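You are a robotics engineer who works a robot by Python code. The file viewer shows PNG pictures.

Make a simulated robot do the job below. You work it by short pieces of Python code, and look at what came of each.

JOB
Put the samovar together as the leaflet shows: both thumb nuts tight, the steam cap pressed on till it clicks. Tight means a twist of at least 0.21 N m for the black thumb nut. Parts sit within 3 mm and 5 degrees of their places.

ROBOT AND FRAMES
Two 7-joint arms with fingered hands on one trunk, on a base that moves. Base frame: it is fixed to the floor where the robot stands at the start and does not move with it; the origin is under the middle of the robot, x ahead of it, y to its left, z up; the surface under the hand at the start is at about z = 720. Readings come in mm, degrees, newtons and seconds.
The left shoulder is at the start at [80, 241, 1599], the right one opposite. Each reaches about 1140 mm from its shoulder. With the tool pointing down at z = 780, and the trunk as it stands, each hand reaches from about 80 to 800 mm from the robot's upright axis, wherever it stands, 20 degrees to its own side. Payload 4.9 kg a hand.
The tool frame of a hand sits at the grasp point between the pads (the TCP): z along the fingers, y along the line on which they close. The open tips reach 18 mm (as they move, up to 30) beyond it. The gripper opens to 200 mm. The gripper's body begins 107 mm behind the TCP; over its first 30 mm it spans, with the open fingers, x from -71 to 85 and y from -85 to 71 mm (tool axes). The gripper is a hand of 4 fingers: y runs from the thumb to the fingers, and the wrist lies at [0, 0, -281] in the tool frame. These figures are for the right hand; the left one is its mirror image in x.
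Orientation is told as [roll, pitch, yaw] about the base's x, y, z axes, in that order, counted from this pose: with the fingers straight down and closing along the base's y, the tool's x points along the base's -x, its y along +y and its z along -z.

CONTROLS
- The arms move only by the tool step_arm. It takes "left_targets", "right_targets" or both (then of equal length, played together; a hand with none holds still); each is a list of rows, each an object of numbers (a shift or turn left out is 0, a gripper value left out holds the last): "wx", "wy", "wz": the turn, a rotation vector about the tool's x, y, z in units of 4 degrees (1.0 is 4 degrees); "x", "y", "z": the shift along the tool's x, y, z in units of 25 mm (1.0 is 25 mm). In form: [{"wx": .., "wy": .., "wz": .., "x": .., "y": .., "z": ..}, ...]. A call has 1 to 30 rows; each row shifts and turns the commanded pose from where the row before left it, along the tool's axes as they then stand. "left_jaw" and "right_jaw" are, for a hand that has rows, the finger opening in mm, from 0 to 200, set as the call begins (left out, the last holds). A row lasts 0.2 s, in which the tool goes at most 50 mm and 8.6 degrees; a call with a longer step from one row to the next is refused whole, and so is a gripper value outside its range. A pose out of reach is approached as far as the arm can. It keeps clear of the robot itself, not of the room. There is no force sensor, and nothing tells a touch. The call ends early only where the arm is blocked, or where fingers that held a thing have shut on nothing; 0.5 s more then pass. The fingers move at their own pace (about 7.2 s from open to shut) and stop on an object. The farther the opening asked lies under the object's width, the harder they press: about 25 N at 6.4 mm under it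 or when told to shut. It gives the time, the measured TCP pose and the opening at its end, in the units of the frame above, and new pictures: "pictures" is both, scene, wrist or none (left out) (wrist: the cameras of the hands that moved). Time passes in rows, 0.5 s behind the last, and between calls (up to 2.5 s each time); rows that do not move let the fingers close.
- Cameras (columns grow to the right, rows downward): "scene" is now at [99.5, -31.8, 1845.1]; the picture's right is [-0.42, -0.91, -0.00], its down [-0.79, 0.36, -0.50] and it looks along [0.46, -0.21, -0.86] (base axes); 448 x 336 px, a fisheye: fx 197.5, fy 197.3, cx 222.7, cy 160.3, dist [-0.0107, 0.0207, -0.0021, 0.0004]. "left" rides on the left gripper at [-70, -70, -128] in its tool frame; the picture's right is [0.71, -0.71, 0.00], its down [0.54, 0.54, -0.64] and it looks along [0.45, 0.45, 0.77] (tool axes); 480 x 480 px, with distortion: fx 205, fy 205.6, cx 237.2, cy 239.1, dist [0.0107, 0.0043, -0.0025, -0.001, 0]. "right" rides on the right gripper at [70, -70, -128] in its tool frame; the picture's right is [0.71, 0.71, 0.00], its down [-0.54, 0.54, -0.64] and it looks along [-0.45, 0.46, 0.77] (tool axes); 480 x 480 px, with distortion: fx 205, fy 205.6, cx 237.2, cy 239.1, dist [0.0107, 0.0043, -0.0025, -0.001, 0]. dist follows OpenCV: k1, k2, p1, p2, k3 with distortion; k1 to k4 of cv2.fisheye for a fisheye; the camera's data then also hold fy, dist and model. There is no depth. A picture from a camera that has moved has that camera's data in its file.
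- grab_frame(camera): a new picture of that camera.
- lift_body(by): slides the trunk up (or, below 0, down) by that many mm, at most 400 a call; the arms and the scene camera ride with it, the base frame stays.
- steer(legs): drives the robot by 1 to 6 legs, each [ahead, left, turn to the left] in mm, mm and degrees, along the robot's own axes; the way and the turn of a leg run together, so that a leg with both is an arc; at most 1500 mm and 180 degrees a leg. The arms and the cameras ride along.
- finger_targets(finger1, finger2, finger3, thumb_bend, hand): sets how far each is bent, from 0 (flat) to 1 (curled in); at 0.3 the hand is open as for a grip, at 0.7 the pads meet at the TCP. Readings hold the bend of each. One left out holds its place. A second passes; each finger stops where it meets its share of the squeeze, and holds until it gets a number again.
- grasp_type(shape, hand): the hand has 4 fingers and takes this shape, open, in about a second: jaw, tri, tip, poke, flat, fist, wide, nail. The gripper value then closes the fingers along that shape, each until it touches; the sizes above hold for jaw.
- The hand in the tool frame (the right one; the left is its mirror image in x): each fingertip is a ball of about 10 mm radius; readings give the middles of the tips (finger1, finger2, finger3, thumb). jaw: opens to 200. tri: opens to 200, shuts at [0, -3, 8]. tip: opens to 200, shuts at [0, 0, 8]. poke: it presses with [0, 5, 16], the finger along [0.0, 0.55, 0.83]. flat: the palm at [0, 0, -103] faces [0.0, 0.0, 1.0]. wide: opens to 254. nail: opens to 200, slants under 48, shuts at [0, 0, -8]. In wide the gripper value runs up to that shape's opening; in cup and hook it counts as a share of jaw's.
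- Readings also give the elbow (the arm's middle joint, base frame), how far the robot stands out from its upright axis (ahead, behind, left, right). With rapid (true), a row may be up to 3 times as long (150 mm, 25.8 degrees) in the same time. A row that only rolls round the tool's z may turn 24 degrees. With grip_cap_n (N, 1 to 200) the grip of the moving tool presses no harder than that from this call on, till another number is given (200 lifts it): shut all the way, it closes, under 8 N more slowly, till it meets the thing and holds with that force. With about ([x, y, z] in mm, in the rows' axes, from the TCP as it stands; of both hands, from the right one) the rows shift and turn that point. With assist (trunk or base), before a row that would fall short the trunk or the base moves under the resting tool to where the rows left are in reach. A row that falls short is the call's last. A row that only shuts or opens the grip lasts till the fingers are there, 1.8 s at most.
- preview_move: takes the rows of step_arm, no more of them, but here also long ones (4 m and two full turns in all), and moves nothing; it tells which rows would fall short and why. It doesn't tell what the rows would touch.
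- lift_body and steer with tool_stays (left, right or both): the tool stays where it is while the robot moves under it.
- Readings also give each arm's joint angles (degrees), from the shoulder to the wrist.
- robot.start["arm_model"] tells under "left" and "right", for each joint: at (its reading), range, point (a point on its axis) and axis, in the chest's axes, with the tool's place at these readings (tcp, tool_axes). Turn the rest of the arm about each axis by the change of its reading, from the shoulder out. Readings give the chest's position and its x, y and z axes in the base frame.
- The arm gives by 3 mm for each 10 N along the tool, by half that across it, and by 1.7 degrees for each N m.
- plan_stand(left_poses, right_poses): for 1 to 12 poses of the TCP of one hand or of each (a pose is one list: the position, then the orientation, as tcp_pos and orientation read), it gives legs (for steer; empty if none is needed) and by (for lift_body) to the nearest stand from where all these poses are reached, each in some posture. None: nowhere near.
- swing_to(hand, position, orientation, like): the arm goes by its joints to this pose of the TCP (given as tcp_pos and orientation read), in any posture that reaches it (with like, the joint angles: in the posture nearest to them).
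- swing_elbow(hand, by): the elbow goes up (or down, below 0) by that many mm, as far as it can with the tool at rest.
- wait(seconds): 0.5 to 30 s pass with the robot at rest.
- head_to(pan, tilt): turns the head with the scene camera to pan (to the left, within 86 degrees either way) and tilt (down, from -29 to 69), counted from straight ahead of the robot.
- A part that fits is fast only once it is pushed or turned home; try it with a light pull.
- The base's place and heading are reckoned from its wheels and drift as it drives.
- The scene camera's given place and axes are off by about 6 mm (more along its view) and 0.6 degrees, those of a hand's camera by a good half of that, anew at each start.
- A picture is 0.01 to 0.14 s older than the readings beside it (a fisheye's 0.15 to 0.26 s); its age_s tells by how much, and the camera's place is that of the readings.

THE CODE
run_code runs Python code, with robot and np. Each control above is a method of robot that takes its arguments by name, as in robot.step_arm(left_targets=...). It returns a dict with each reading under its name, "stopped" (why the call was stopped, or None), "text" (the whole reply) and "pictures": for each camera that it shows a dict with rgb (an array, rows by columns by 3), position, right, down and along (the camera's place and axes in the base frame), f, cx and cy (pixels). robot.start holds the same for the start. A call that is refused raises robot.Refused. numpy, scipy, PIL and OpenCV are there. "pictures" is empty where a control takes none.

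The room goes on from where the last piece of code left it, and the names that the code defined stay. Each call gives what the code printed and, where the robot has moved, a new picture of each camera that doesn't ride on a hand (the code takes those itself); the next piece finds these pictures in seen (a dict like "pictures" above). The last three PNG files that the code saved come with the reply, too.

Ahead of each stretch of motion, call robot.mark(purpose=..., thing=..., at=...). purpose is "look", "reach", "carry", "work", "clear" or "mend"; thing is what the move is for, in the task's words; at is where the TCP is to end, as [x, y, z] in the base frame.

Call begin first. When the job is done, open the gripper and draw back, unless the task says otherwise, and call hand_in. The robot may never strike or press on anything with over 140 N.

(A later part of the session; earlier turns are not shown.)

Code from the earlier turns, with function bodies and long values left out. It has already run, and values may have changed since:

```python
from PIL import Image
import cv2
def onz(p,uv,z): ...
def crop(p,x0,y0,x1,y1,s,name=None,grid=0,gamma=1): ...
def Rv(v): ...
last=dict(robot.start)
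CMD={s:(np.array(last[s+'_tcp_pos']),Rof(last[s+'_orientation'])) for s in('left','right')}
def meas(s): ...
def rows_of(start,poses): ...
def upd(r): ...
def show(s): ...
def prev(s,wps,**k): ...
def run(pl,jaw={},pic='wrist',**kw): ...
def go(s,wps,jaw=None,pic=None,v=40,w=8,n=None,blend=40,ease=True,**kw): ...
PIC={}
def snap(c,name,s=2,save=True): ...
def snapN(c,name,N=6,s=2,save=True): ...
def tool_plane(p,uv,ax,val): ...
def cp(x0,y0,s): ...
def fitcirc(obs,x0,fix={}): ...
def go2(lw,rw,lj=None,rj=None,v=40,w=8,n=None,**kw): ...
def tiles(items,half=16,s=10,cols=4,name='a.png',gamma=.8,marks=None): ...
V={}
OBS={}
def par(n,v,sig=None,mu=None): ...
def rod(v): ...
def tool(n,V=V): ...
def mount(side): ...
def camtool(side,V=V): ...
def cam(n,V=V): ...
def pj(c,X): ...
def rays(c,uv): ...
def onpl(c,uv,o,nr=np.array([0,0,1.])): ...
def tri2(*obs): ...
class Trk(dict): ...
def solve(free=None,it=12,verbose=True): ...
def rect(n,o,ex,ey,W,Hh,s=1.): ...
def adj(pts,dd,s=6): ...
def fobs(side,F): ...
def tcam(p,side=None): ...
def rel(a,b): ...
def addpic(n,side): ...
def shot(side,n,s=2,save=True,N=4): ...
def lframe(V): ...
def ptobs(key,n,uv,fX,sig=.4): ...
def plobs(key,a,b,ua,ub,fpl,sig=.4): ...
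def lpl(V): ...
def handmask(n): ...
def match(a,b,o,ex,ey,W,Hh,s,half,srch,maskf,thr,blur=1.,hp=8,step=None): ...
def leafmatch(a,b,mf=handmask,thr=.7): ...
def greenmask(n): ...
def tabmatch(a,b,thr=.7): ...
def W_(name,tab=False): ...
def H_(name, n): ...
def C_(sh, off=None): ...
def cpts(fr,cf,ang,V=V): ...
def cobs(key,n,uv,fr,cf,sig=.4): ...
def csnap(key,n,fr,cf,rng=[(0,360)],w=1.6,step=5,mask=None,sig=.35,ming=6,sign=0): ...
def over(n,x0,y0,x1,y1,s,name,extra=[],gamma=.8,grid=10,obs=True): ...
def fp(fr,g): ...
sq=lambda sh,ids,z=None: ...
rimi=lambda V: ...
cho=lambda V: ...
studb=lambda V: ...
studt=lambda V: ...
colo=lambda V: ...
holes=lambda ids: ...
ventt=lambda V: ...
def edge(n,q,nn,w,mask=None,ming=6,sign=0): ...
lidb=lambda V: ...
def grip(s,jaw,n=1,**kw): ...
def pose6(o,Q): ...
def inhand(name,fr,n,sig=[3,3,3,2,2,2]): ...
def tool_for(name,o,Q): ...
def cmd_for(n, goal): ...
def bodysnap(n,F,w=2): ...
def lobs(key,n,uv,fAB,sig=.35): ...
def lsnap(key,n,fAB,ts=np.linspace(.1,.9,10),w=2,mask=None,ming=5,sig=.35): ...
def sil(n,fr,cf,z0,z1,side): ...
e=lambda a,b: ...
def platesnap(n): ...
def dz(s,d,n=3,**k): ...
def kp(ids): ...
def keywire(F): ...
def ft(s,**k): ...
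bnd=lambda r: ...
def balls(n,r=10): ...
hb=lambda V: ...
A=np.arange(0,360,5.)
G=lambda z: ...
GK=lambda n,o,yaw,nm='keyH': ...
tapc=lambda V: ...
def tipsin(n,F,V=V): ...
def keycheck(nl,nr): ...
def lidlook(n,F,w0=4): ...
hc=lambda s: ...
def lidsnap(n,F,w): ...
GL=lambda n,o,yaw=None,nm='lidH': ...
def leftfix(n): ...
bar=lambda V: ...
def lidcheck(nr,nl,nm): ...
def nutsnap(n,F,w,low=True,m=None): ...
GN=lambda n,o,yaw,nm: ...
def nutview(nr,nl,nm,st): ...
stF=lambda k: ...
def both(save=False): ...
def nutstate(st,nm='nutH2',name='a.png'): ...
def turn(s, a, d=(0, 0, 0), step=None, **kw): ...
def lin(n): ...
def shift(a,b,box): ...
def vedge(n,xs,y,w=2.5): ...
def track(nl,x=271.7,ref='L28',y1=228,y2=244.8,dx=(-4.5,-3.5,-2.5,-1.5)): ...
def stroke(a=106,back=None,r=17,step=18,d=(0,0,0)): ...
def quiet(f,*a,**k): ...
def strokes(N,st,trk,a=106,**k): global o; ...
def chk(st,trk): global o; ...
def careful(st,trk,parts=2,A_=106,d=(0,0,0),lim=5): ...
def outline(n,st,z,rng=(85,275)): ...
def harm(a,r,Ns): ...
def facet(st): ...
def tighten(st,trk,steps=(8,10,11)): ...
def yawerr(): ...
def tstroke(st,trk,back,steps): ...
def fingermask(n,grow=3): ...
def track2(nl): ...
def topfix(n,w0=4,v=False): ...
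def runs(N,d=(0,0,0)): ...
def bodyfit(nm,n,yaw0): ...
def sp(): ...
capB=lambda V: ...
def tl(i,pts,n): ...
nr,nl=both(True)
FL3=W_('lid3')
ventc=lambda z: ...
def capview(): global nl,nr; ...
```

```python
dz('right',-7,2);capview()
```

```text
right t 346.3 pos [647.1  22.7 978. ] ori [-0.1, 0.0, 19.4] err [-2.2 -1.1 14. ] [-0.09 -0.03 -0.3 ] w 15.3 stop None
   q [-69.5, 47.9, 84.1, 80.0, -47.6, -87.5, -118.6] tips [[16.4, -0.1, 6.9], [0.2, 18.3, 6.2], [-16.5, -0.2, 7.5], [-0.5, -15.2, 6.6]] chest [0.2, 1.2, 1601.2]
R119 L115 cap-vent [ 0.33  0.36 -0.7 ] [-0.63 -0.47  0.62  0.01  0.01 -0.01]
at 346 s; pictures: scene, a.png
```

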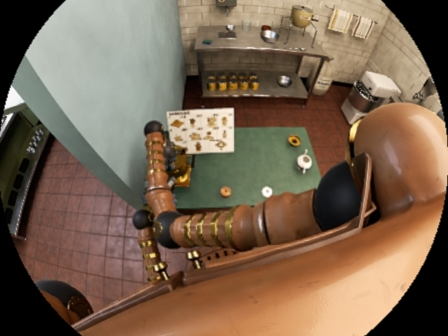

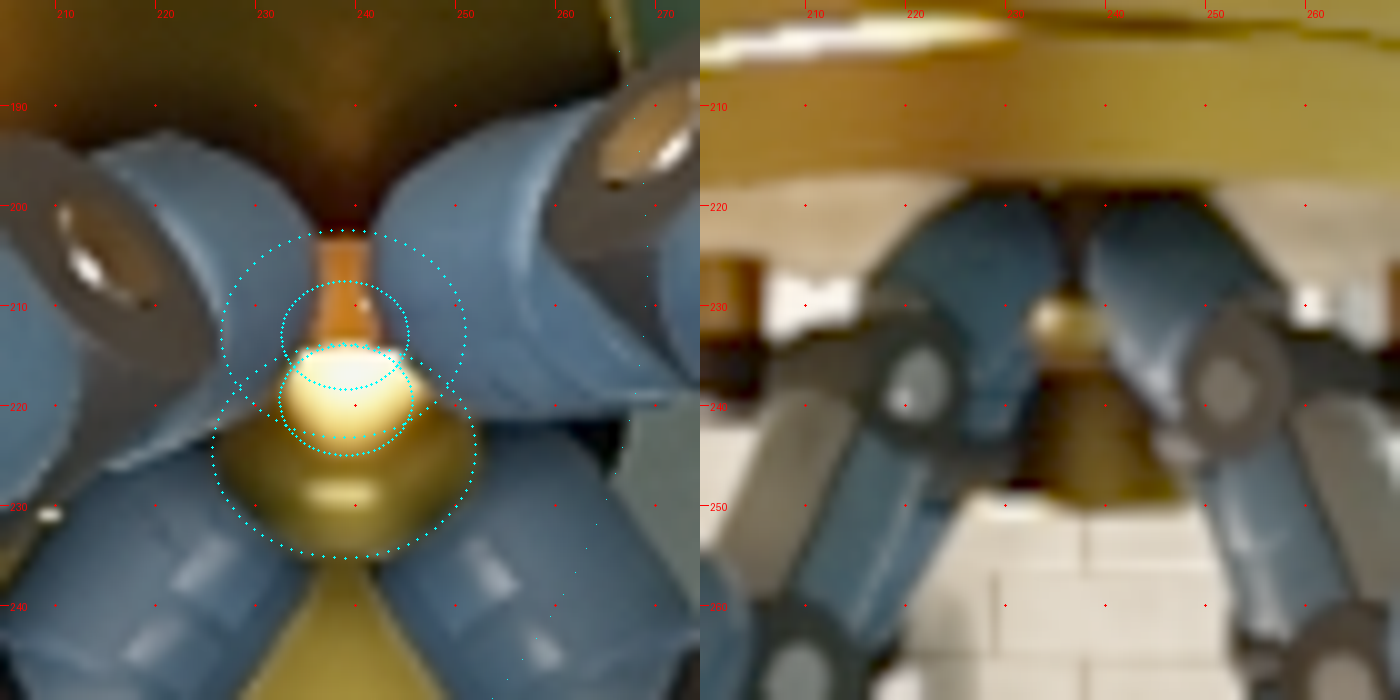

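```python
dz('right',[0,0,14],3);capview()
def trk(a,b,box):
    x0,y0,x1,y1=box
    A_=cv2.cvtColor(PIC[a]['rgb'].astype(np.uint8),cv2.COLOR_RGB2GRAY).astype(np.float32)**.6;B_=cv2.cvtColor(PIC[b]['rgb'].astype(np.uint8),cv2.COLOR_RGB2GRAY).astype(np.float32)**.6
    s=10;m=6
    T=cv2.resize(A_[y0-m:y1+m,x0-m:x1+m],None,fx=s,fy=s,interpolation=cv2.INTER_CUBIC)[m*s:-m*s,m*s:-m*s];I=cv2.resize(B_[y0-m:y1+m,x0-m:x1+m],None,fx=s,fy=s,interpolation=cv2.INTER_CUBIC)
    R_=cv2.matchTemplate(I,T,cv2.TM_CCOEFF_NORMED);_,v,_,l=cv2.minMaxLoc(R_);return (np.array(l)/s-m).round(1),round(v,2)
def capt(a,b):
    print(b,{k:trk(a,b,v) for k,v in dict(cap=(233,227,240,234),finger=(215,232,228,244),rim=(196,199,280,210),plate=(183,52,297,66)).items()})
for n in('L113','L114',nl): capt('L115',n)
```

```text
right t 347.1 pos [648.1  23.1 978.7] ori [0.2, 0.0, 19.4] err [-1.2 -0.7  0.7] [ 0.19  0.07 -0.3 ] w 15.7 stop None
   q [-69.8, 48.6, 84.9, 80.9, -48.2, -87.8, -119.5] tips [[18.0, -0.1, 7.7], [-0.1, 17.6, 8.5], [-16.5, -0.2, 7.5], [-0.1, -16.3, 7.8]] chest [3.7, 2.0, 1598.0]
R120 L116 cap-vent [ 0.91  0.67 -0.32] [-1.   -0.67  0.22  0.01  0.02 -0.02]
L113 {'cap': (array([-0.1,  4.3]), 0.98), 'finger': (array([0.1, 4.9]), 0.92), 'rim': (array([0.4, 0.2]), 0.98), 'plate': (array([-0.3,  0. ]), 1.0)}
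L114 {'cap': (array([-0.2,  0.2]), 0.99), 'finger': (array([0.1, 0.1]), 0.87), 'rim': (array([0.1, 0.1]), 0.99), 'plate': (array([-0.2,  0.1]), 1.0)}
L116 {'cap': (array([-0.5,  1. ]), 0.98), 'finger': (array([-0.2,  1.3]), 0.9), 'rim': (array([-0.9,  0.9]), 0.99), 'plate': (array([-0.6,  0.3]), 0.99)}
at 347 s; pictures: scene, a.png
```

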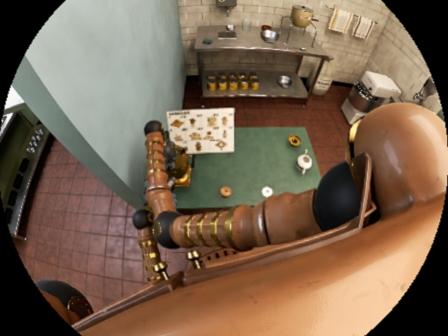

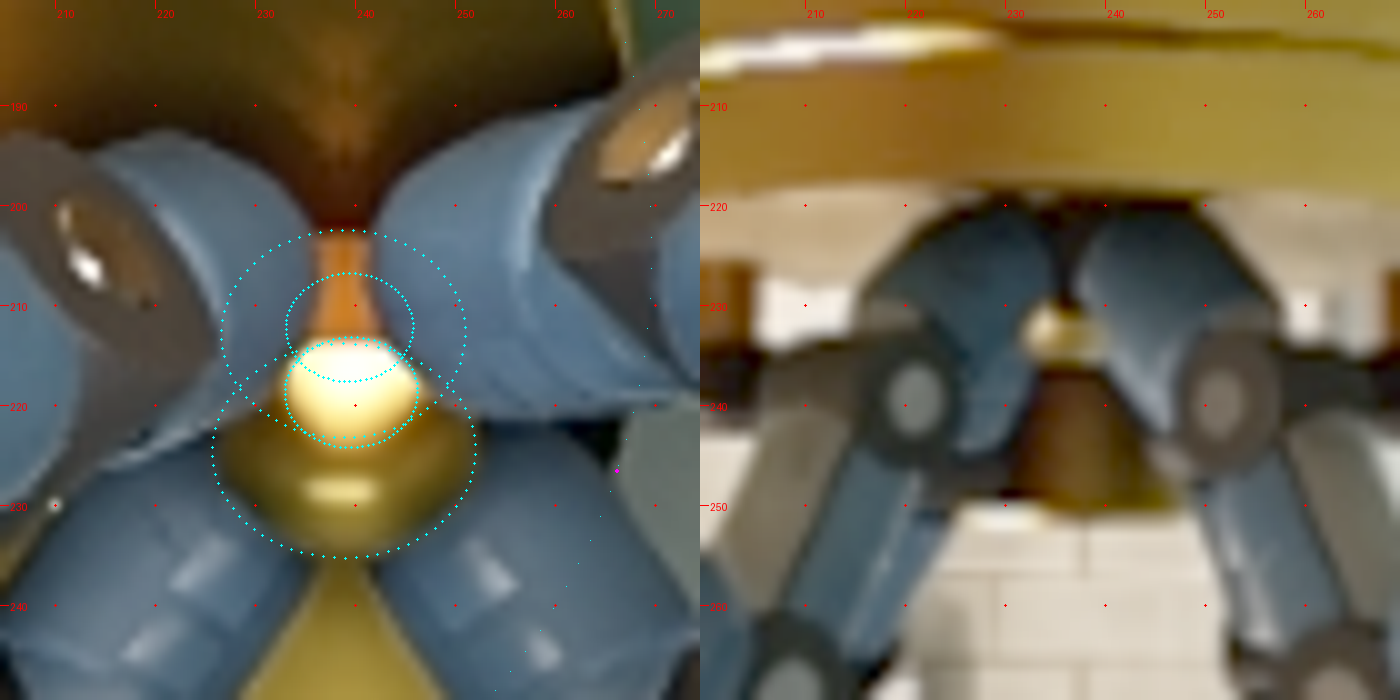

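```python
dz('right',[0,0,2.2],1);capview();capt('L115',nl)
```

```text
right t 347.8 pos [648.9  24.1 985. ] ori [0.2, 0.0, 19.4] err [-0.4  0.3  4.8] [ 0.19  0.07 -0.3 ] w 15.7 stop None
   q [-69.9, 48.7, 84.7, 81.4, -48.2, -88.2, -119.6] tips [[16.6, -0.3, 6.9], [1.2, 18.0, 7.7], [-16.5, -0.2, 7.5], [-0.1, -16.3, 7.8]] chest [5.0, 2.8, 1599.4]
R121 L117 cap-vent [0.93 0.64 5.15] [-0.29 -1.26  0.43 -0.01  0.   -0.02]
L117 {'cap': (array([-0.1,  4.2]), 0.99), 'finger': (array([0.1, 4.9]), 0.92), 'rim': (array([0.6, 0.1]), 0.98), 'plate': (array([-0.2,  0. ]), 0.99)}
at 348 s; pictures: scene, a.png
```

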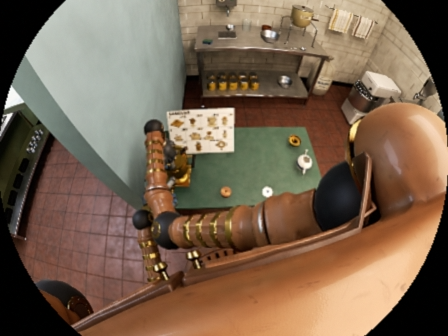

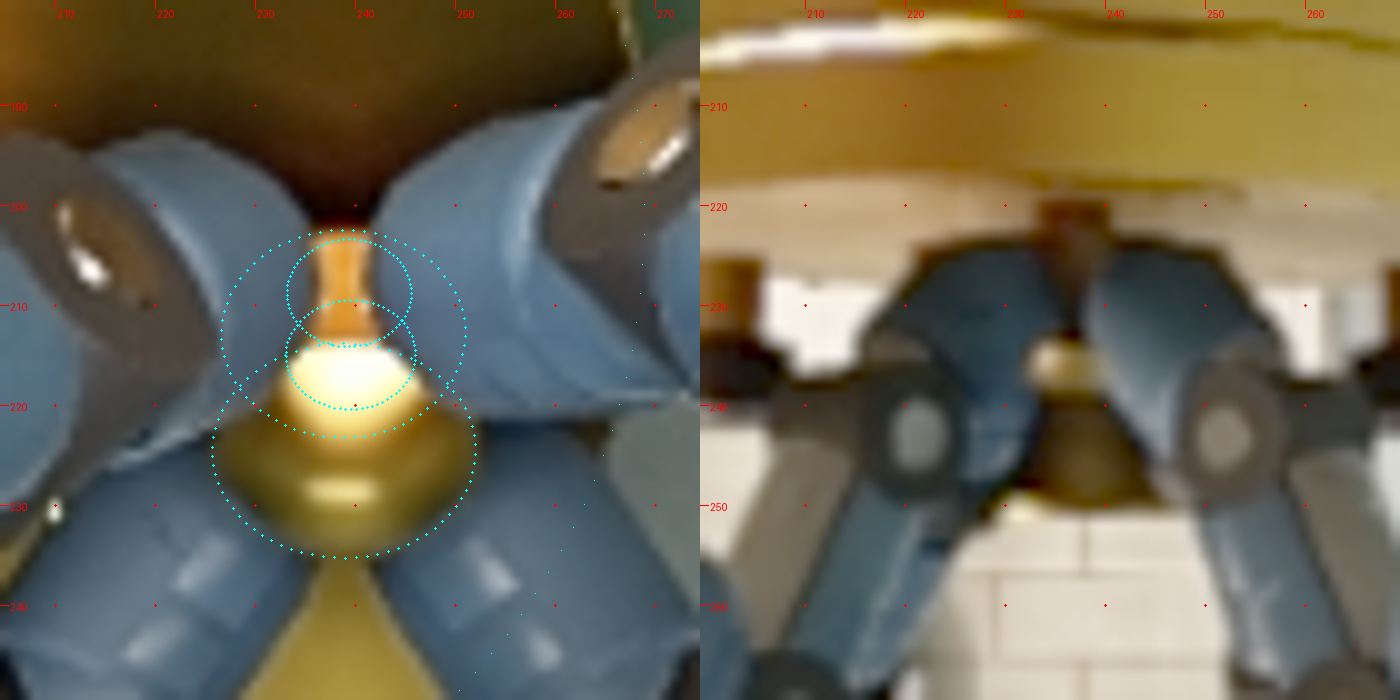

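```python
robot.mark(purpose='mend',thing='steam cap',at=[648,22.6,979])
dz('right',[0,0,15],2);capview();capt('L115',nl)
```

```text
right t 348.6 pos [648.8  24.3 998.7] ori [0.2, 0.0, 19.4] err [-0.5  0.5  3.5] [ 0.19  0.07 -0.3 ] w 15.7 stop None
   q [-70.3, 49.1, 84.0, 83.0, -48.6, -89.8, -120.0] tips [[16.6, -0.3, 6.9], [0.2, 17.4, 8.0], [-16.5, -0.2, 7.5], [-0.1, -16.3, 7.8]] chest [5.2, 2.7, 1599.3]
R122 L118 cap-vent [ 1.    1.03 19.61] [-0.47 -1.17  0.32 -0.01  0.01 -0.02]
L118 {'cap': (array([ 6. , -2.9]), 0.57), 'finger': (array([-3.5, -6. ]), 0.39), 'rim': (array([1.1, 0.2]), 0.96), 'plate': (array([-0.1,  0. ]), 0.99)}
at 349 s; pictures: scene, a.png
```

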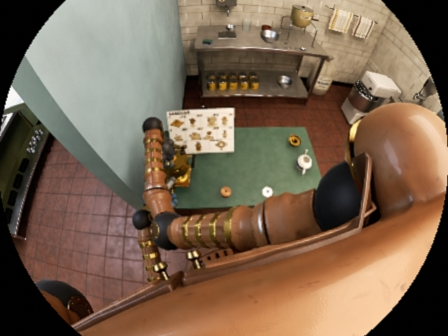

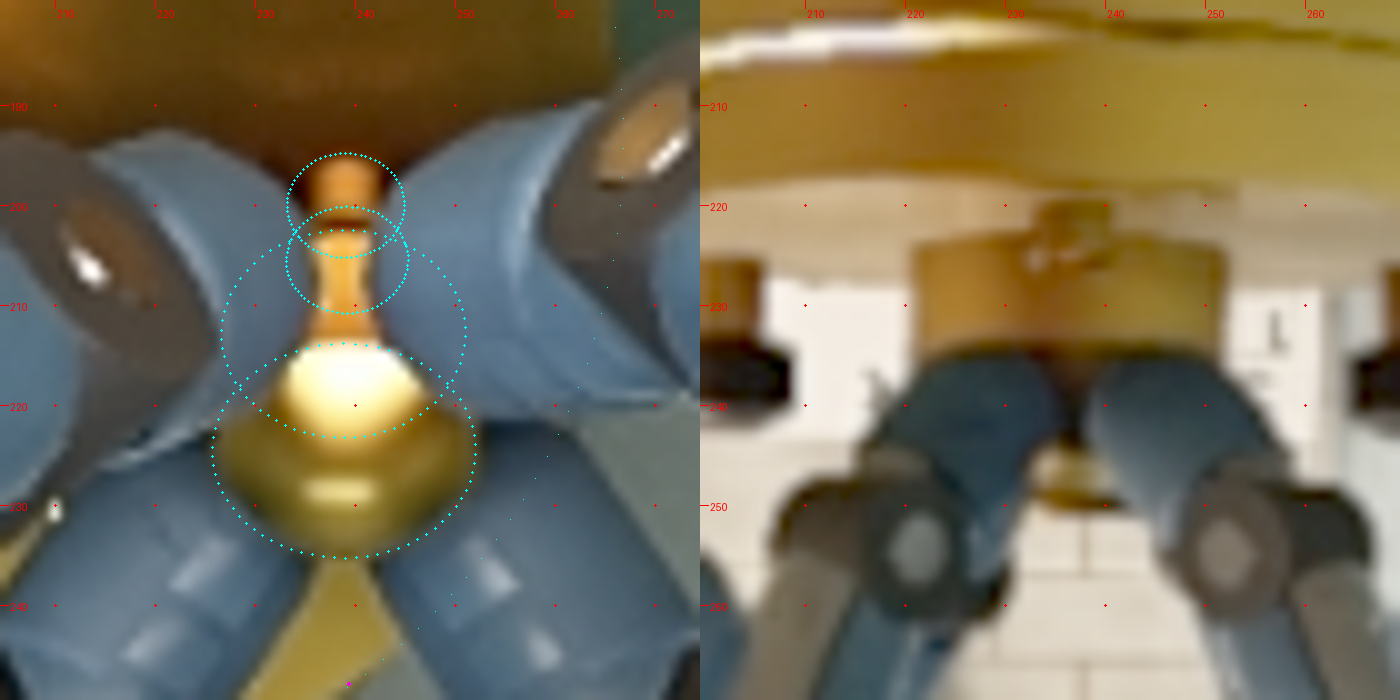

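```python
dz('right',[-0.2,-0.2,980-CMD['right'][0][2]],2);capview();capt('L115',nl)
if last['right_tcp_pos'][2]<985.5:
    dz('right',[0,0,-16],3);capview();capt('L115',nl)
```

```text
right t 349.4 pos [647.6  23.3 983.6] ori [0.2, 0.1, 19.7] err [-1.5 -0.3  3.6] [ 0.15  0.16 -0.  ] w 16.2 stop None
   q [-69.9, 48.2, 84.1, 81.3, -47.7, -88.6, -119.3] tips [[16.6, -0.3, 6.9], [-0.2, 17.3, 7.3], [-16.5, -0.2, 7.5], [-0.2, -16.0, 7.2]] chest [5.3, 2.5, 1599.3]
R123 L119 cap-vent [0.4  0.38 4.4 ] [-0.42 -1.38  0.36 -0.01  0.01 -0.03]
L119 {'cap': (array([-0.2,  3.8]), 0.99), 'finger': (array([-0.1,  4.3]), 0.91), 'rim': (array([0.5, 0.3]), 0.97), 'plate': (array([-0.1,  0.1]), 0.99)}
right t 350.2 pos [647.7  22.7 977.9] ori [0.2, -0.3, 19.4] err [-1.4 -0.9 13.9] [ 0.29 -0.22 -0.3 ] w 16.5 stop None
   q [-69.6, 48.3, 84.7, 80.2, -47.8, -87.2, -119.2] tips [[16.6, -0.3, 6.9], [-0.2, 17.3, 7.3], [-16.5, -0.2, 7.5], [-0.2, -16.0, 7.2]] chest [-1.4, 2.5, 1600.6]
R124 L120 cap-vent [ 0.47  0.77 -0.97] [-0.45 -0.45  0.18  0.01  0.02 -0.01]
L120 {'cap': (array([ 0.4, -0.1]), 0.99), 'finger': (array([ 0.6, -0.7]), 0.91), 'rim': (array([-0.4,  0. ]), 1.0), 'plate': (array([0.3, 0. ]), 0.99)}
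at 350 s; pictures: scene, a.png
```

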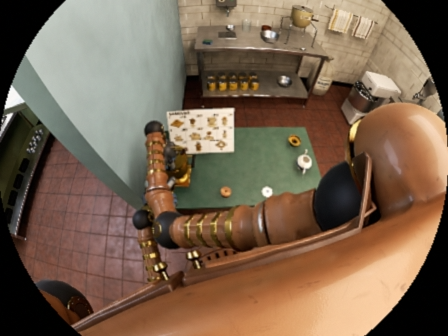

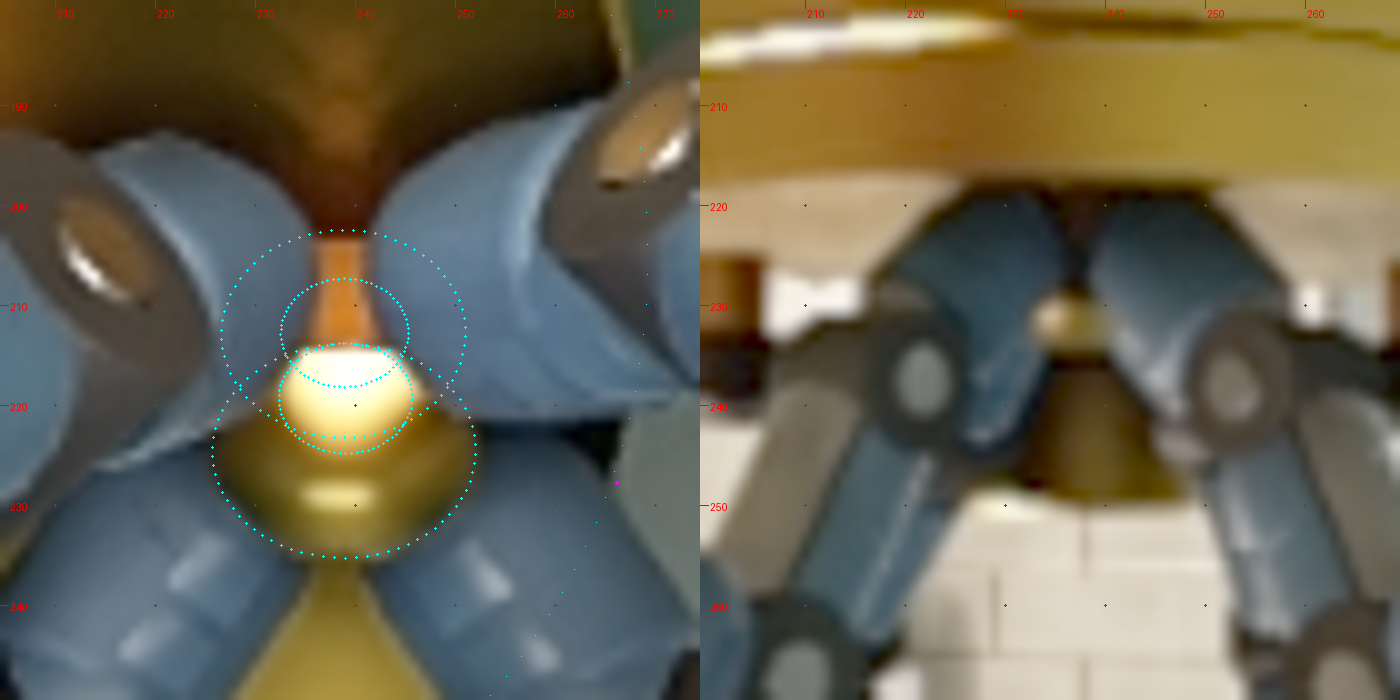

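```python
dz('right',[0,0,12.6],4);capview();capt('L115',nl)
```

```text
right t 351.5 pos [648.4  22.9 980.1] ori [0.3, 0.0, 19.6] err [-0.7 -0.7  3.5] [ 0.28  0.1  -0.1 ] w 16.4 stop None
   q [-69.8, 48.2, 84.6, 80.9, -47.6, -87.9, -119.4] tips [[16.6, -0.3, 6.9], [-0.2, 17.3, 7.3], [-16.5, -0.2, 7.5], [-0.2, -16.0, 7.2]] chest [4.4, 2.4, 1599.3]
R125 L121 cap-vent [ 0.26  0.48 -0.24] [-0.91 -0.64 -0.22  0.01  0.03 -0.02]
L121 {'cap': (array([-0.5,  0.5]), 0.97), 'finger': (array([-0.4,  0.5]), 0.9), 'rim': (array([-1.2,  0.4]), 0.96), 'plate': (array([-0.4,  0. ]), 0.99)}
at 352 s; pictures: scene, a.png
```

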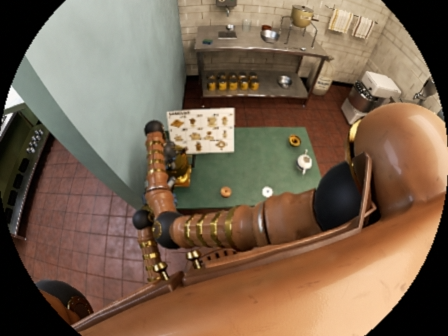

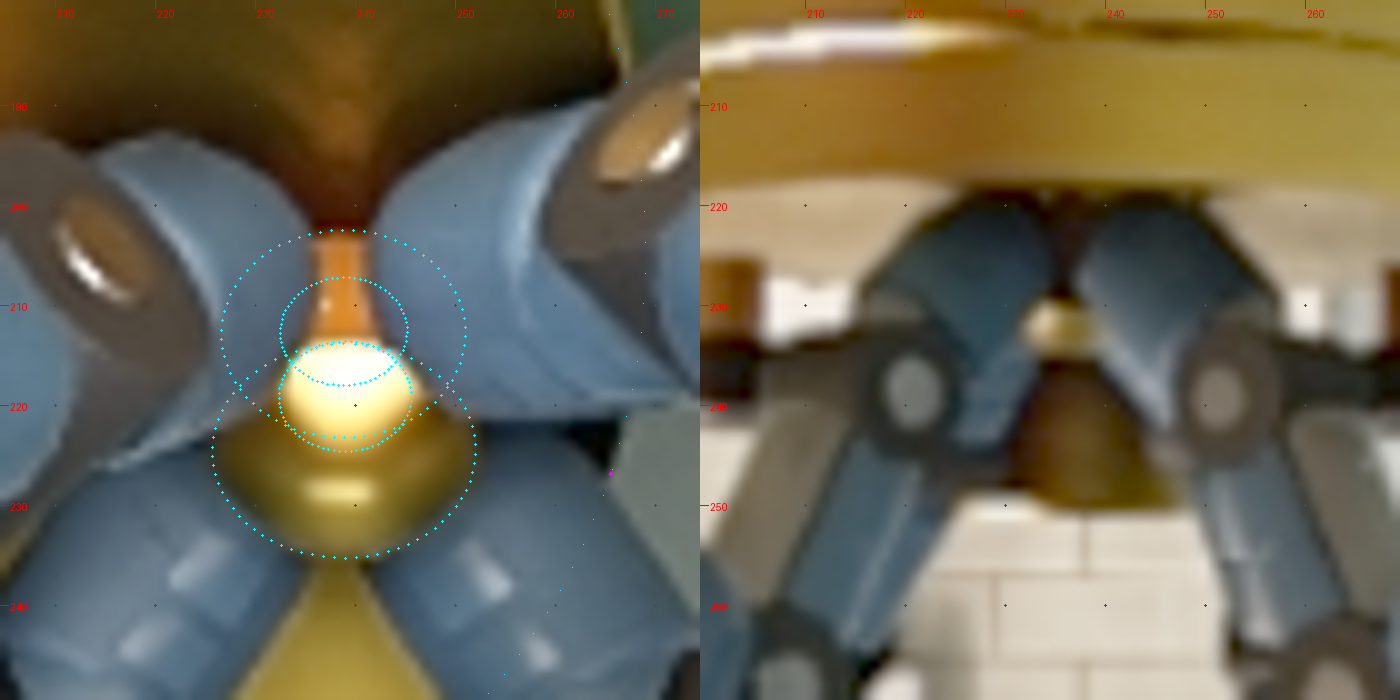

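```python
dz('right',[0,0,1.0],1);capview();capt('L115',nl)
for n in('R117','R118','R119','R120','R121','R122','R123','R124','R125',nr): print(n,PIC[n]['cmd'][0][2].round(1),'cap in hand',trk('R123',n,(231,225,247,237)),'nut',trk('R124',n,(92,105,150,162)))
```

```text
right t 351.8 pos [648.1  22.9 979.9] ori [0.3, -0.1, 19.6] err [-1.  -0.7  2.3] [ 0.32  0.01 -0.1 ] w 16.4 stop None
   q [-69.9, 48.1, 84.6, 80.9, -47.5, -87.9, -119.4] tips [[16.6, -0.3, 6.9], [-0.2, 17.3, 7.3], [-16.5, -0.2, 7.5], [-0.2, -16.0, 7.2]] chest [4.7, 2.3, 1599.4]
R126 L122 cap-vent [ 0.22  0.47 -0.28] [-0.83 -0.66 -0.21  0.01  0.03 -0.02]
L122 {'cap': (array([-0.6,  0.4]), 0.97), 'finger': (array([-0.6,  0.5]), 0.89), 'rim': (array([-0.9,  0.3]), 0.97), 'plate': (array([-0.4, -0.1]), 0.99)}
R117 980.0 cap in hand (array([0., 0.]), 1.0) nut (array([ 3.5, -2.4]), 0.98)
R118 971.0 cap in hand (array([0.2, 0. ]), 0.99) nut (array([0.1, 0.9]), 1.0)
R119 964.0 cap in hand (array([0.5, 0.3]), 0.99) nut (array([0.2, 1. ]), 1.0)
R120 978.0 cap in hand (array([ 0.3, -0.1]), 0.99) nut (array([ 0.9, -0.2]), 1.0)
R121 980.2 cap in hand (array([ 0.3, -0.1]), 0.99) nut (array([ 5.3, -3.1]), 0.98)
R122 995.2 cap in hand (array([ 0.1, -0.1]), 0.99) nut (array([ 6., -6.]), 0.42)
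R123 980.0 cap in hand (array([0., 0.]), 1.0) nut (array([ 4.3, -2. ]), 0.98)
R124 964.0 cap in hand (array([0. , 0.4]), 0.99) nut (array([0., 0.]), 1.0)
R125 976.6 cap in hand (array([0.1, 0. ]), 0.99) nut (array([0. , 0.4]), 1.0)
R126 977.6 cap in hand (array([0.1, 0. ]), 0.99) nut (array([0. , 0.5]), 1.0)
at 352 s; pictures: scene, a.png
```

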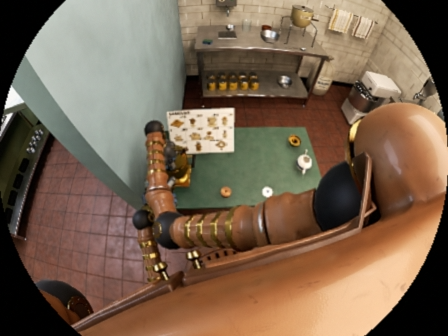

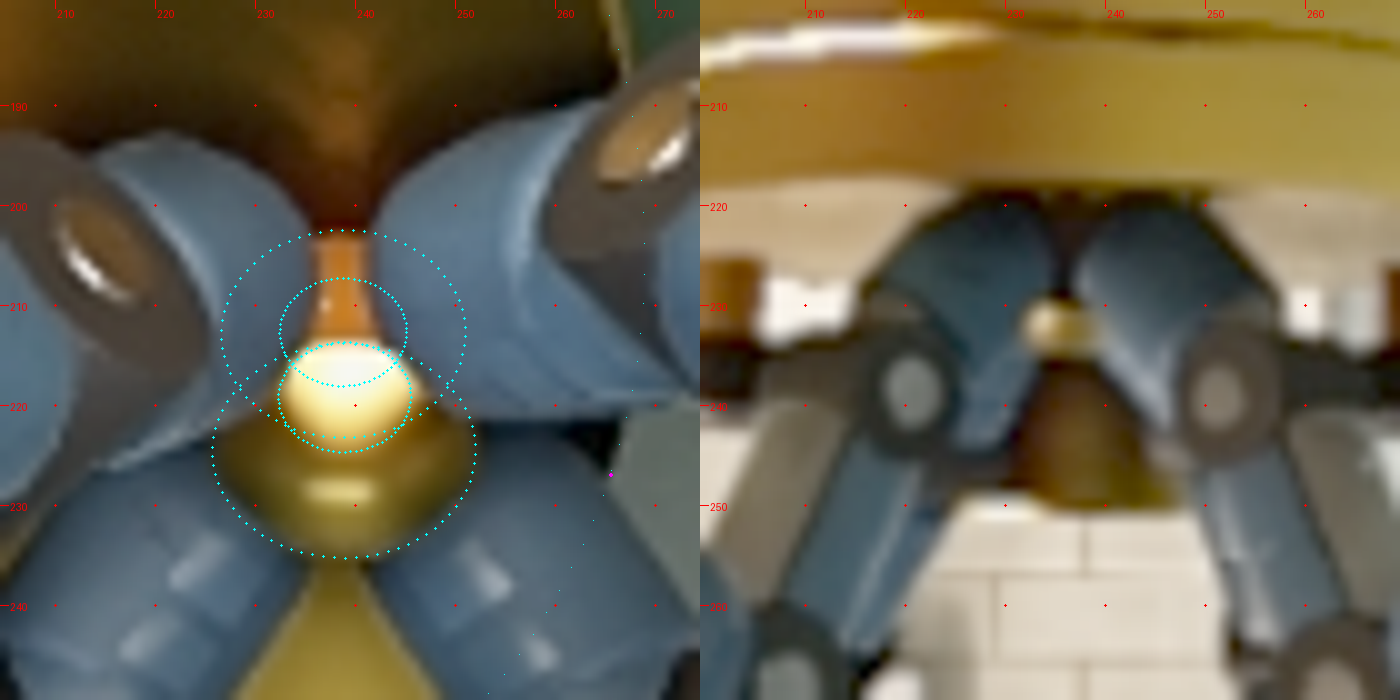

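```python
capview();capt('L115',nl);print(trk('R123',nr,(231,225,247,237)),'nut',trk('R124',nr,(92,105,150,162)))
for n in ['R%d'%i for i in range(115,int(nr[1:])+1)]: print(n,PIC[n]['cmd'][0].round(1),(PIC[n]['raw'][0]-PIC[n]['cmd'][0]).round(1),(tcam(PIC[n])[0]-PIC[n]['cmd'][0]).round(1))
```

```text
R127 L123 cap-vent [ 0.21  0.46 -0.26] [-0.84 -0.66 -0.19  0.01  0.03 -0.02]
L123 {'cap': (array([-0.6,  0.4]), 0.97), 'finger': (array([-0.6,  0.5]), 0.89), 'rim': (array([-0.9,  0.3]), 0.97), 'plate': (array([-0.4, -0.1]), 0.99)}
(array([0.1, 0. ]), 0.99) nut (array([0. , 0.5]), 1.0)
R115 [ 647.   24. 1002.] [-1.8 -2.4  1.9] [-2.1 -2.   4.6]
R116 [648.8  24.9 990. ] [-0.7 -0.9  4.5] [-2.8 -1.4  4.3]
R117 [649.3  23.8 980. ] [-1.1 -1.2  3.5] [-2.2 -0.6  3.6]
R118 [649.3  23.8 971. ] [-2.2 -1.1  7.3] [-1.3  0.1  8.7]
R119 [649.3  23.8 964. ] [-2.2 -1.1 14. ] [-1.7 -0.4 15.3]
R120 [649.3  23.8 978. ] [-1.2 -0.7  0.7] [-0.6 -0.   2.2]
R121 [649.3  23.8 980.2] [-0.4  0.3  4.8] [-2.8  0.1  4.2]
R122 [649.3  23.8 995.2] [-0.5  0.5  3.5] [-2.2  0.5  4.6]
R123 [649.1  23.6 980. ] [-1.5 -0.3  3.6] [-2.1  0.9  4.4]
R124 [649.1  23.6 964. ] [-1.4 -0.9 13.9] [-2.2  0.3 15.8]
R125 [649.1  23.6 976.6] [-0.7 -0.7  3.5] [-2.2 -0.1  3.2]
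R126 [649.1  23.6 977.6] [-1.  -0.7  2.3] [-2.2 -0.1  2.3]
R127 [649.1  23.6 977.6] [-1.  -0.7  2.3] [-2.2 -0.1  2.3]
at 352 s; pictures: a.png
```

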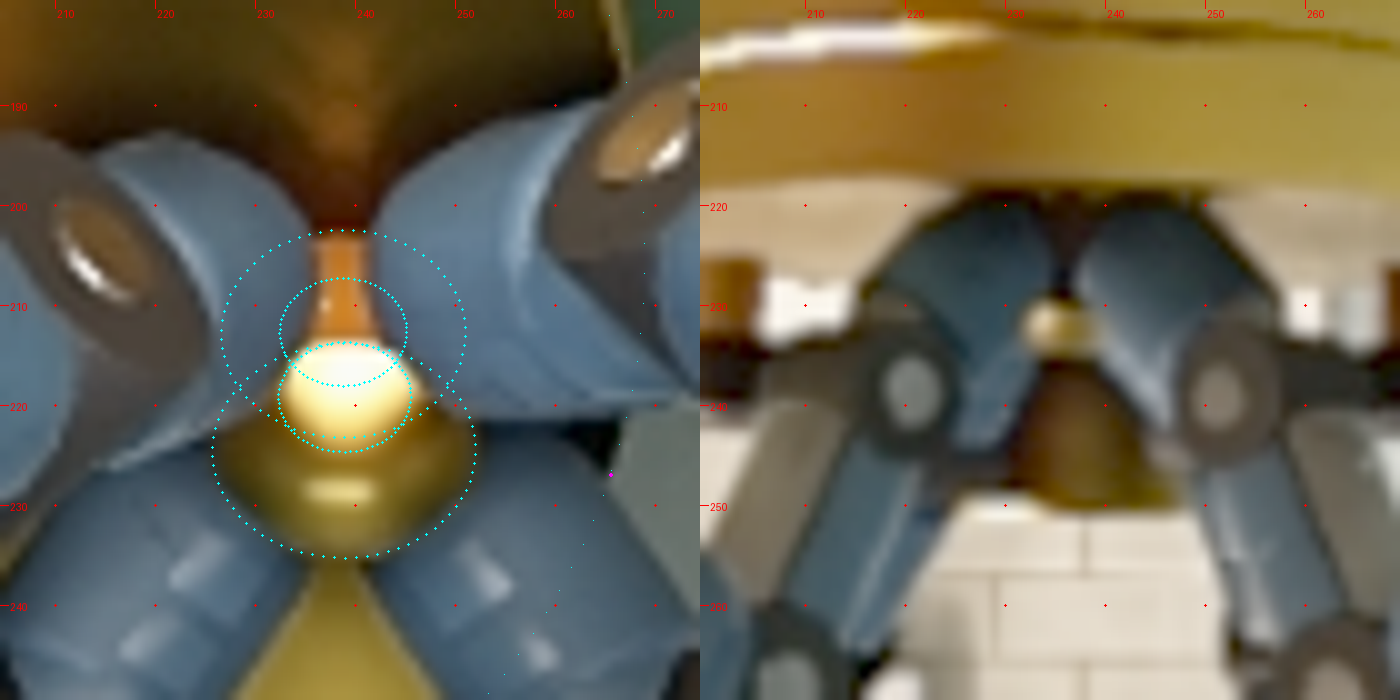

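```python
crop(PIC['S3'],275,122,330,182,16,'b.png',10,.8)
for nm,uv,z in [('crown',(294,140),750),('pot',(304,161),770),('tlid',(267,191.5),728),('holder',(225.5,192),750)]: print(nm,onz(PIC['S3'],uv,z) if True else 0)
for X in (np.array([605,-840,745.]),np.array([440,-780,760.])):
    L=[]
    for n in PIC:
        if n[0] in 'LR' and ('d_'+n) in V:
            c=cam(n);u=pj(c,X).ravel();d=np.linalg.norm(c[0]-X)
            if 10<u[0]<470 and 10<u[1]<330 and (c[1].T@(X-c[0]))[2]>.4*d: L.append((round(d),n,u.round()))
    L.sort(key=lambda t:t[0]);print(L)
```

```text
crown [ 621.65 -834.6   750.  ]
pot [ 439.21 -783.64  770.  ]
tlid [ 376.64 -456.56  728.  ]
holder [ 475.24 -220.38  750.  ]
[(793, 'L9', array([263., 268.])), (793, 'L12', array([264., 269.])), (794, 'L10', array([264., 268.])), (794, 'L11', array([264., 268.])), (799, 'L8', array([259., 262.])), (827, 'L7', array([276., 270.])), (1029, 'R64', array([ 11., 309.])), (1034, 'R32', array([ 36., 316.])), (1034, 'R35', array([ 42., 321.])), (1035, 'R33', array([ 43., 320.])), (1035, 'R34', array([ 44., 321.])), (1035, 'R37', array([ 43., 321.])), (1035, 'R38', array([ 42., 321.])), (1035, 'R39', array([ 43., 320.])), (1035, 'R41', array([ 43., 321.])), (1035, 'R43', array([ 42., 321.])), (1035, 'R53', array([ 44., 321.])), (1035, 'R56', array([ 43., 321.])), (1035, 'R69', array([ 42., 321.])), (1036, 'R36', array([ 42., 320.])), (1036, 'R46', array([ 45., 320.])), (1036, 'R48', array([ 44., 320.])), (1036, 'R50', array([ 45., 319.])), (1041, 'R65', array([ 67., 329.])), (1041, 'R70', array([ 68., 328.])), (1042, 'R66', array([ 69., 330.])), (1042, 'R73', array([ 69., 329.])), (1043, 'R71', array([ 70., 329.])), (1059, 'L16', array([165., 277.])), (1059, 'L17', array([166., 277.])), (1062, 'L15', array([165.,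 274.])), (1063, 'L13', array([159., 289.])), (1065, 'L14', array([164., 271.]))]
[(717, 'L9', array([225., 291.])), (717, 'L10', array([226., 290.])), (717, 'L11', array([226., 290.])), (719, 'L12', array([223., 287.])), (722, 'L8', array([221., 283.])), (747, 'L7', array([237., 287.])), (997, 'L16', array([126., 291.])), (997, 'L17', array([127., 291.])), (999, 'L15', array([125., 287.])), (1000, 'L13', array([118., 301.])), (1002, 'L14', array([126., 283.])), (1009, 'R71', array([ 10., 312.])), (1011, 'R74', array([ 14., 314.]))]
at 352 s; pictures: b.png
```

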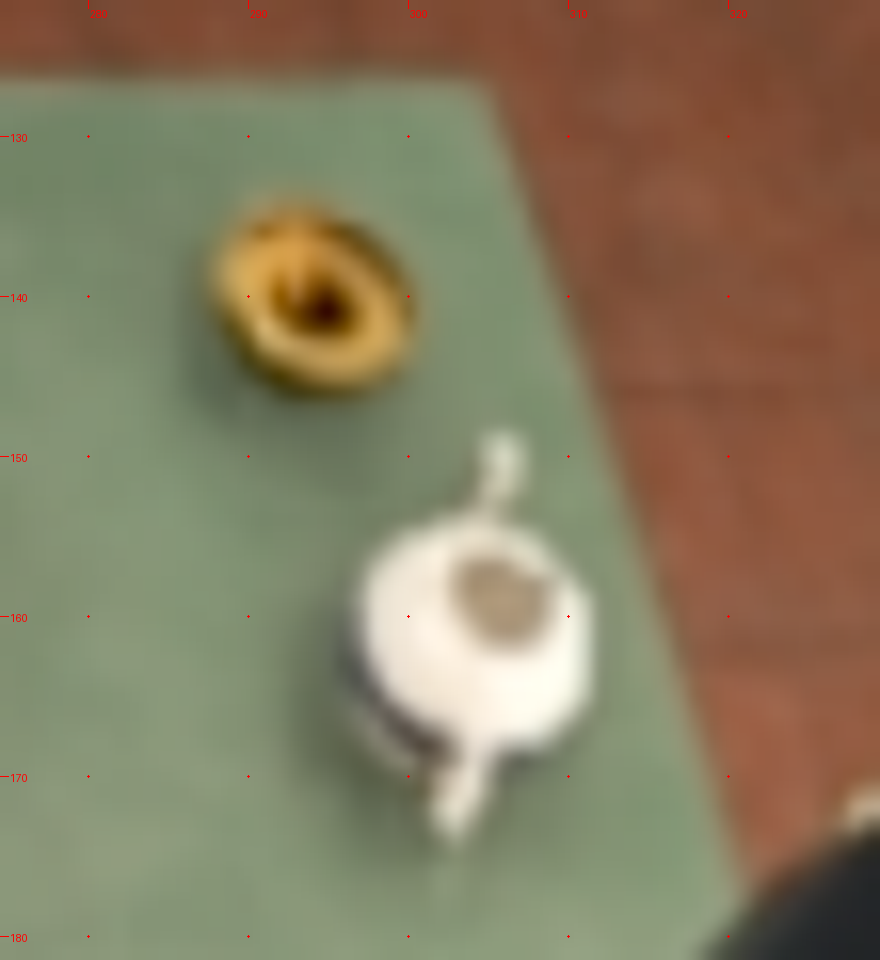

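```python
Rp=[[617,-838,755,0,0,-70],[437,-786,772,0,0,-165],[375,-460,745,0,0,-70],[699,0,1030,0,0,-70],[699,0,1160,0,0,-70]]
lp=[[*last['left_tcp_pos'],*last['left_orientation']]]
for a in (dict(right_poses=Rp),dict(right_poses=Rp[:1]),dict(right_poses=Rp[1:]),dict(right_poses=Rp,left_poses=lp*5)):
    try: print(robot.plan_stand(**a)['text'])
    except Exception as e: print(e)
print(robot.start['arm_model']['right'])
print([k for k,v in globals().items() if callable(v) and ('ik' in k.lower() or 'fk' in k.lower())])
```

```text
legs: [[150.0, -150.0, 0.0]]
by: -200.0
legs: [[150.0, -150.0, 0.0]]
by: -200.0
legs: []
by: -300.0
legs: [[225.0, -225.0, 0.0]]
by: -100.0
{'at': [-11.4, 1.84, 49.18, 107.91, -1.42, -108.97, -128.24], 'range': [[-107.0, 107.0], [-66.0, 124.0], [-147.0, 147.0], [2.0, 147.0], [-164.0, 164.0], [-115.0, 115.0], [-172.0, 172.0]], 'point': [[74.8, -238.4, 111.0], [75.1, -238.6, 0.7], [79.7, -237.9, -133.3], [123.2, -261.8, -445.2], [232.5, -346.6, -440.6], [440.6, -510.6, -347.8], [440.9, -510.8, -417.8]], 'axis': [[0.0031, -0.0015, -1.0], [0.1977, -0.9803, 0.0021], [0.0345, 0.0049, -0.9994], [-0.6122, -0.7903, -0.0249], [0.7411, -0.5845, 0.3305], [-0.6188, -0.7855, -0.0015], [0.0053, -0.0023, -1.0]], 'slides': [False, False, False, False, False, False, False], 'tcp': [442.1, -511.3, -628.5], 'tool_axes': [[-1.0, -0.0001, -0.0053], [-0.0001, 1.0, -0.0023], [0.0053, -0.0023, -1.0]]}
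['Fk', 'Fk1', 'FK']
at 352 s; pictures: scene
```

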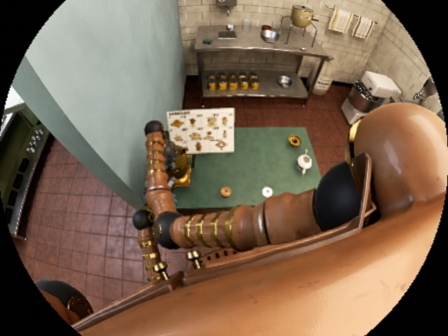

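```python
eu=np.array([np.cos(np.radians(-21.5)),np.sin(np.radians(-21.5)),0]);ev=np.array([-eu[1],eu[0],0])
uv_=lambda X:np.round([np.dot(X,eu),np.dot(X,ev),X[2]])
for px in [(185,207),(250,205),(314,201),(304.5,126.5),(240,127)]: print('table',uv_(onz(PIC['S3'],px,719)))
a=Image.fromarray((255*(PIC['R110']['rgb']/255.)**.6).astype(np.uint8)).crop((270,0,480,210)).resize((630,630),Image.BICUBIC)
b=Image.fromarray((255*(PIC['R115']['rgb']/255.)**.6).astype(np.uint8)).crop((270,0,480,210)).resize((630,630),Image.BICUBIC)
o=Image.new('RGB',(1260,630));o.paste(a,(0,0));o.paste(b,(630,0));o.save('a.png')
L=[]
for n in PIC:
    if n[0] in 'LR' and ('d_'+n) in V:
        c=cam(n);X=np.array([250,-100,300.]);u=pj(c,X).ravel();d=np.linalg.norm(c[0]-X)
        if 10<u[0]<470 and 10<u[1]<330 and (c[1].T@(X-c[0]))[2]>.4*d: L.append((n,u.round().tolist()))
print(L)
Image.fromarray((255*(PIC['L0']['rgb']/255.)**.6).astype(np.uint8)).resize((960,960),Image.BICUBIC).save('b.png')
crop(PIC['S3'],130,100,350,280,5,'c.png',10,.6)
```

```text
table [448. 215. 719.]
table [ 442. -173.  719.]
table [ 427. -595.  719.]
table [1038. -694.  719.]
table [1040. -171.  719.]
[('R0', [352.0, 152.0]), ('L0', [309.0, 155.0]), ('R1', [396.0, 107.0]), ('R2', [461.0, 72.0]), ('R3', [453.0, 72.0]), ('R8', [337.0, 162.0]), ('R9', [337.0, 163.0]), ('R10', [337.0, 162.0]), ('R11', [337.0, 162.0]), ('R12', [337.0, 162.0]), ('R13', [337.0, 162.0]), ('R14', [337.0, 162.0]), ('R15', [375.0, 180.0]), ('R16', [402.0, 130.0]), ('R17', [392.0, 154.0]), ('R18', [392.0, 154.0]), ('R24', [324.0, 149.0]), ('R25', [323.0, 149.0]), ('R26', [330.0, 155.0]), ('R27', [331.0, 154.0]), ('R65', [58.0, 28.0]), ('R66', [59.0, 31.0]), ('R70', [59.0, 27.0]), ('R71', [59.0, 31.0]), ('R73', [58.0, 30.0]), ('R74', [59.0, 34.0]), ('Ra1',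 [360.0, 196.0]), ('Ra2', [361.0, 196.0]), ('Ra3', [367.0, 203.0]), ('Ra4', [367.0, 202.0]), ('R75', [372.0, 73.0]), ('R76', [375.0, 73.0]), ('R110', [327.0, 64.0]), ('R111', [336.0, 65.0]), ('R112', [336.0, 65.0]), ('R113', [336.0, 65.0]), ('R114', [337.0, 66.0])]
at 352 s; pictures: a.png, b.png, c.png
```

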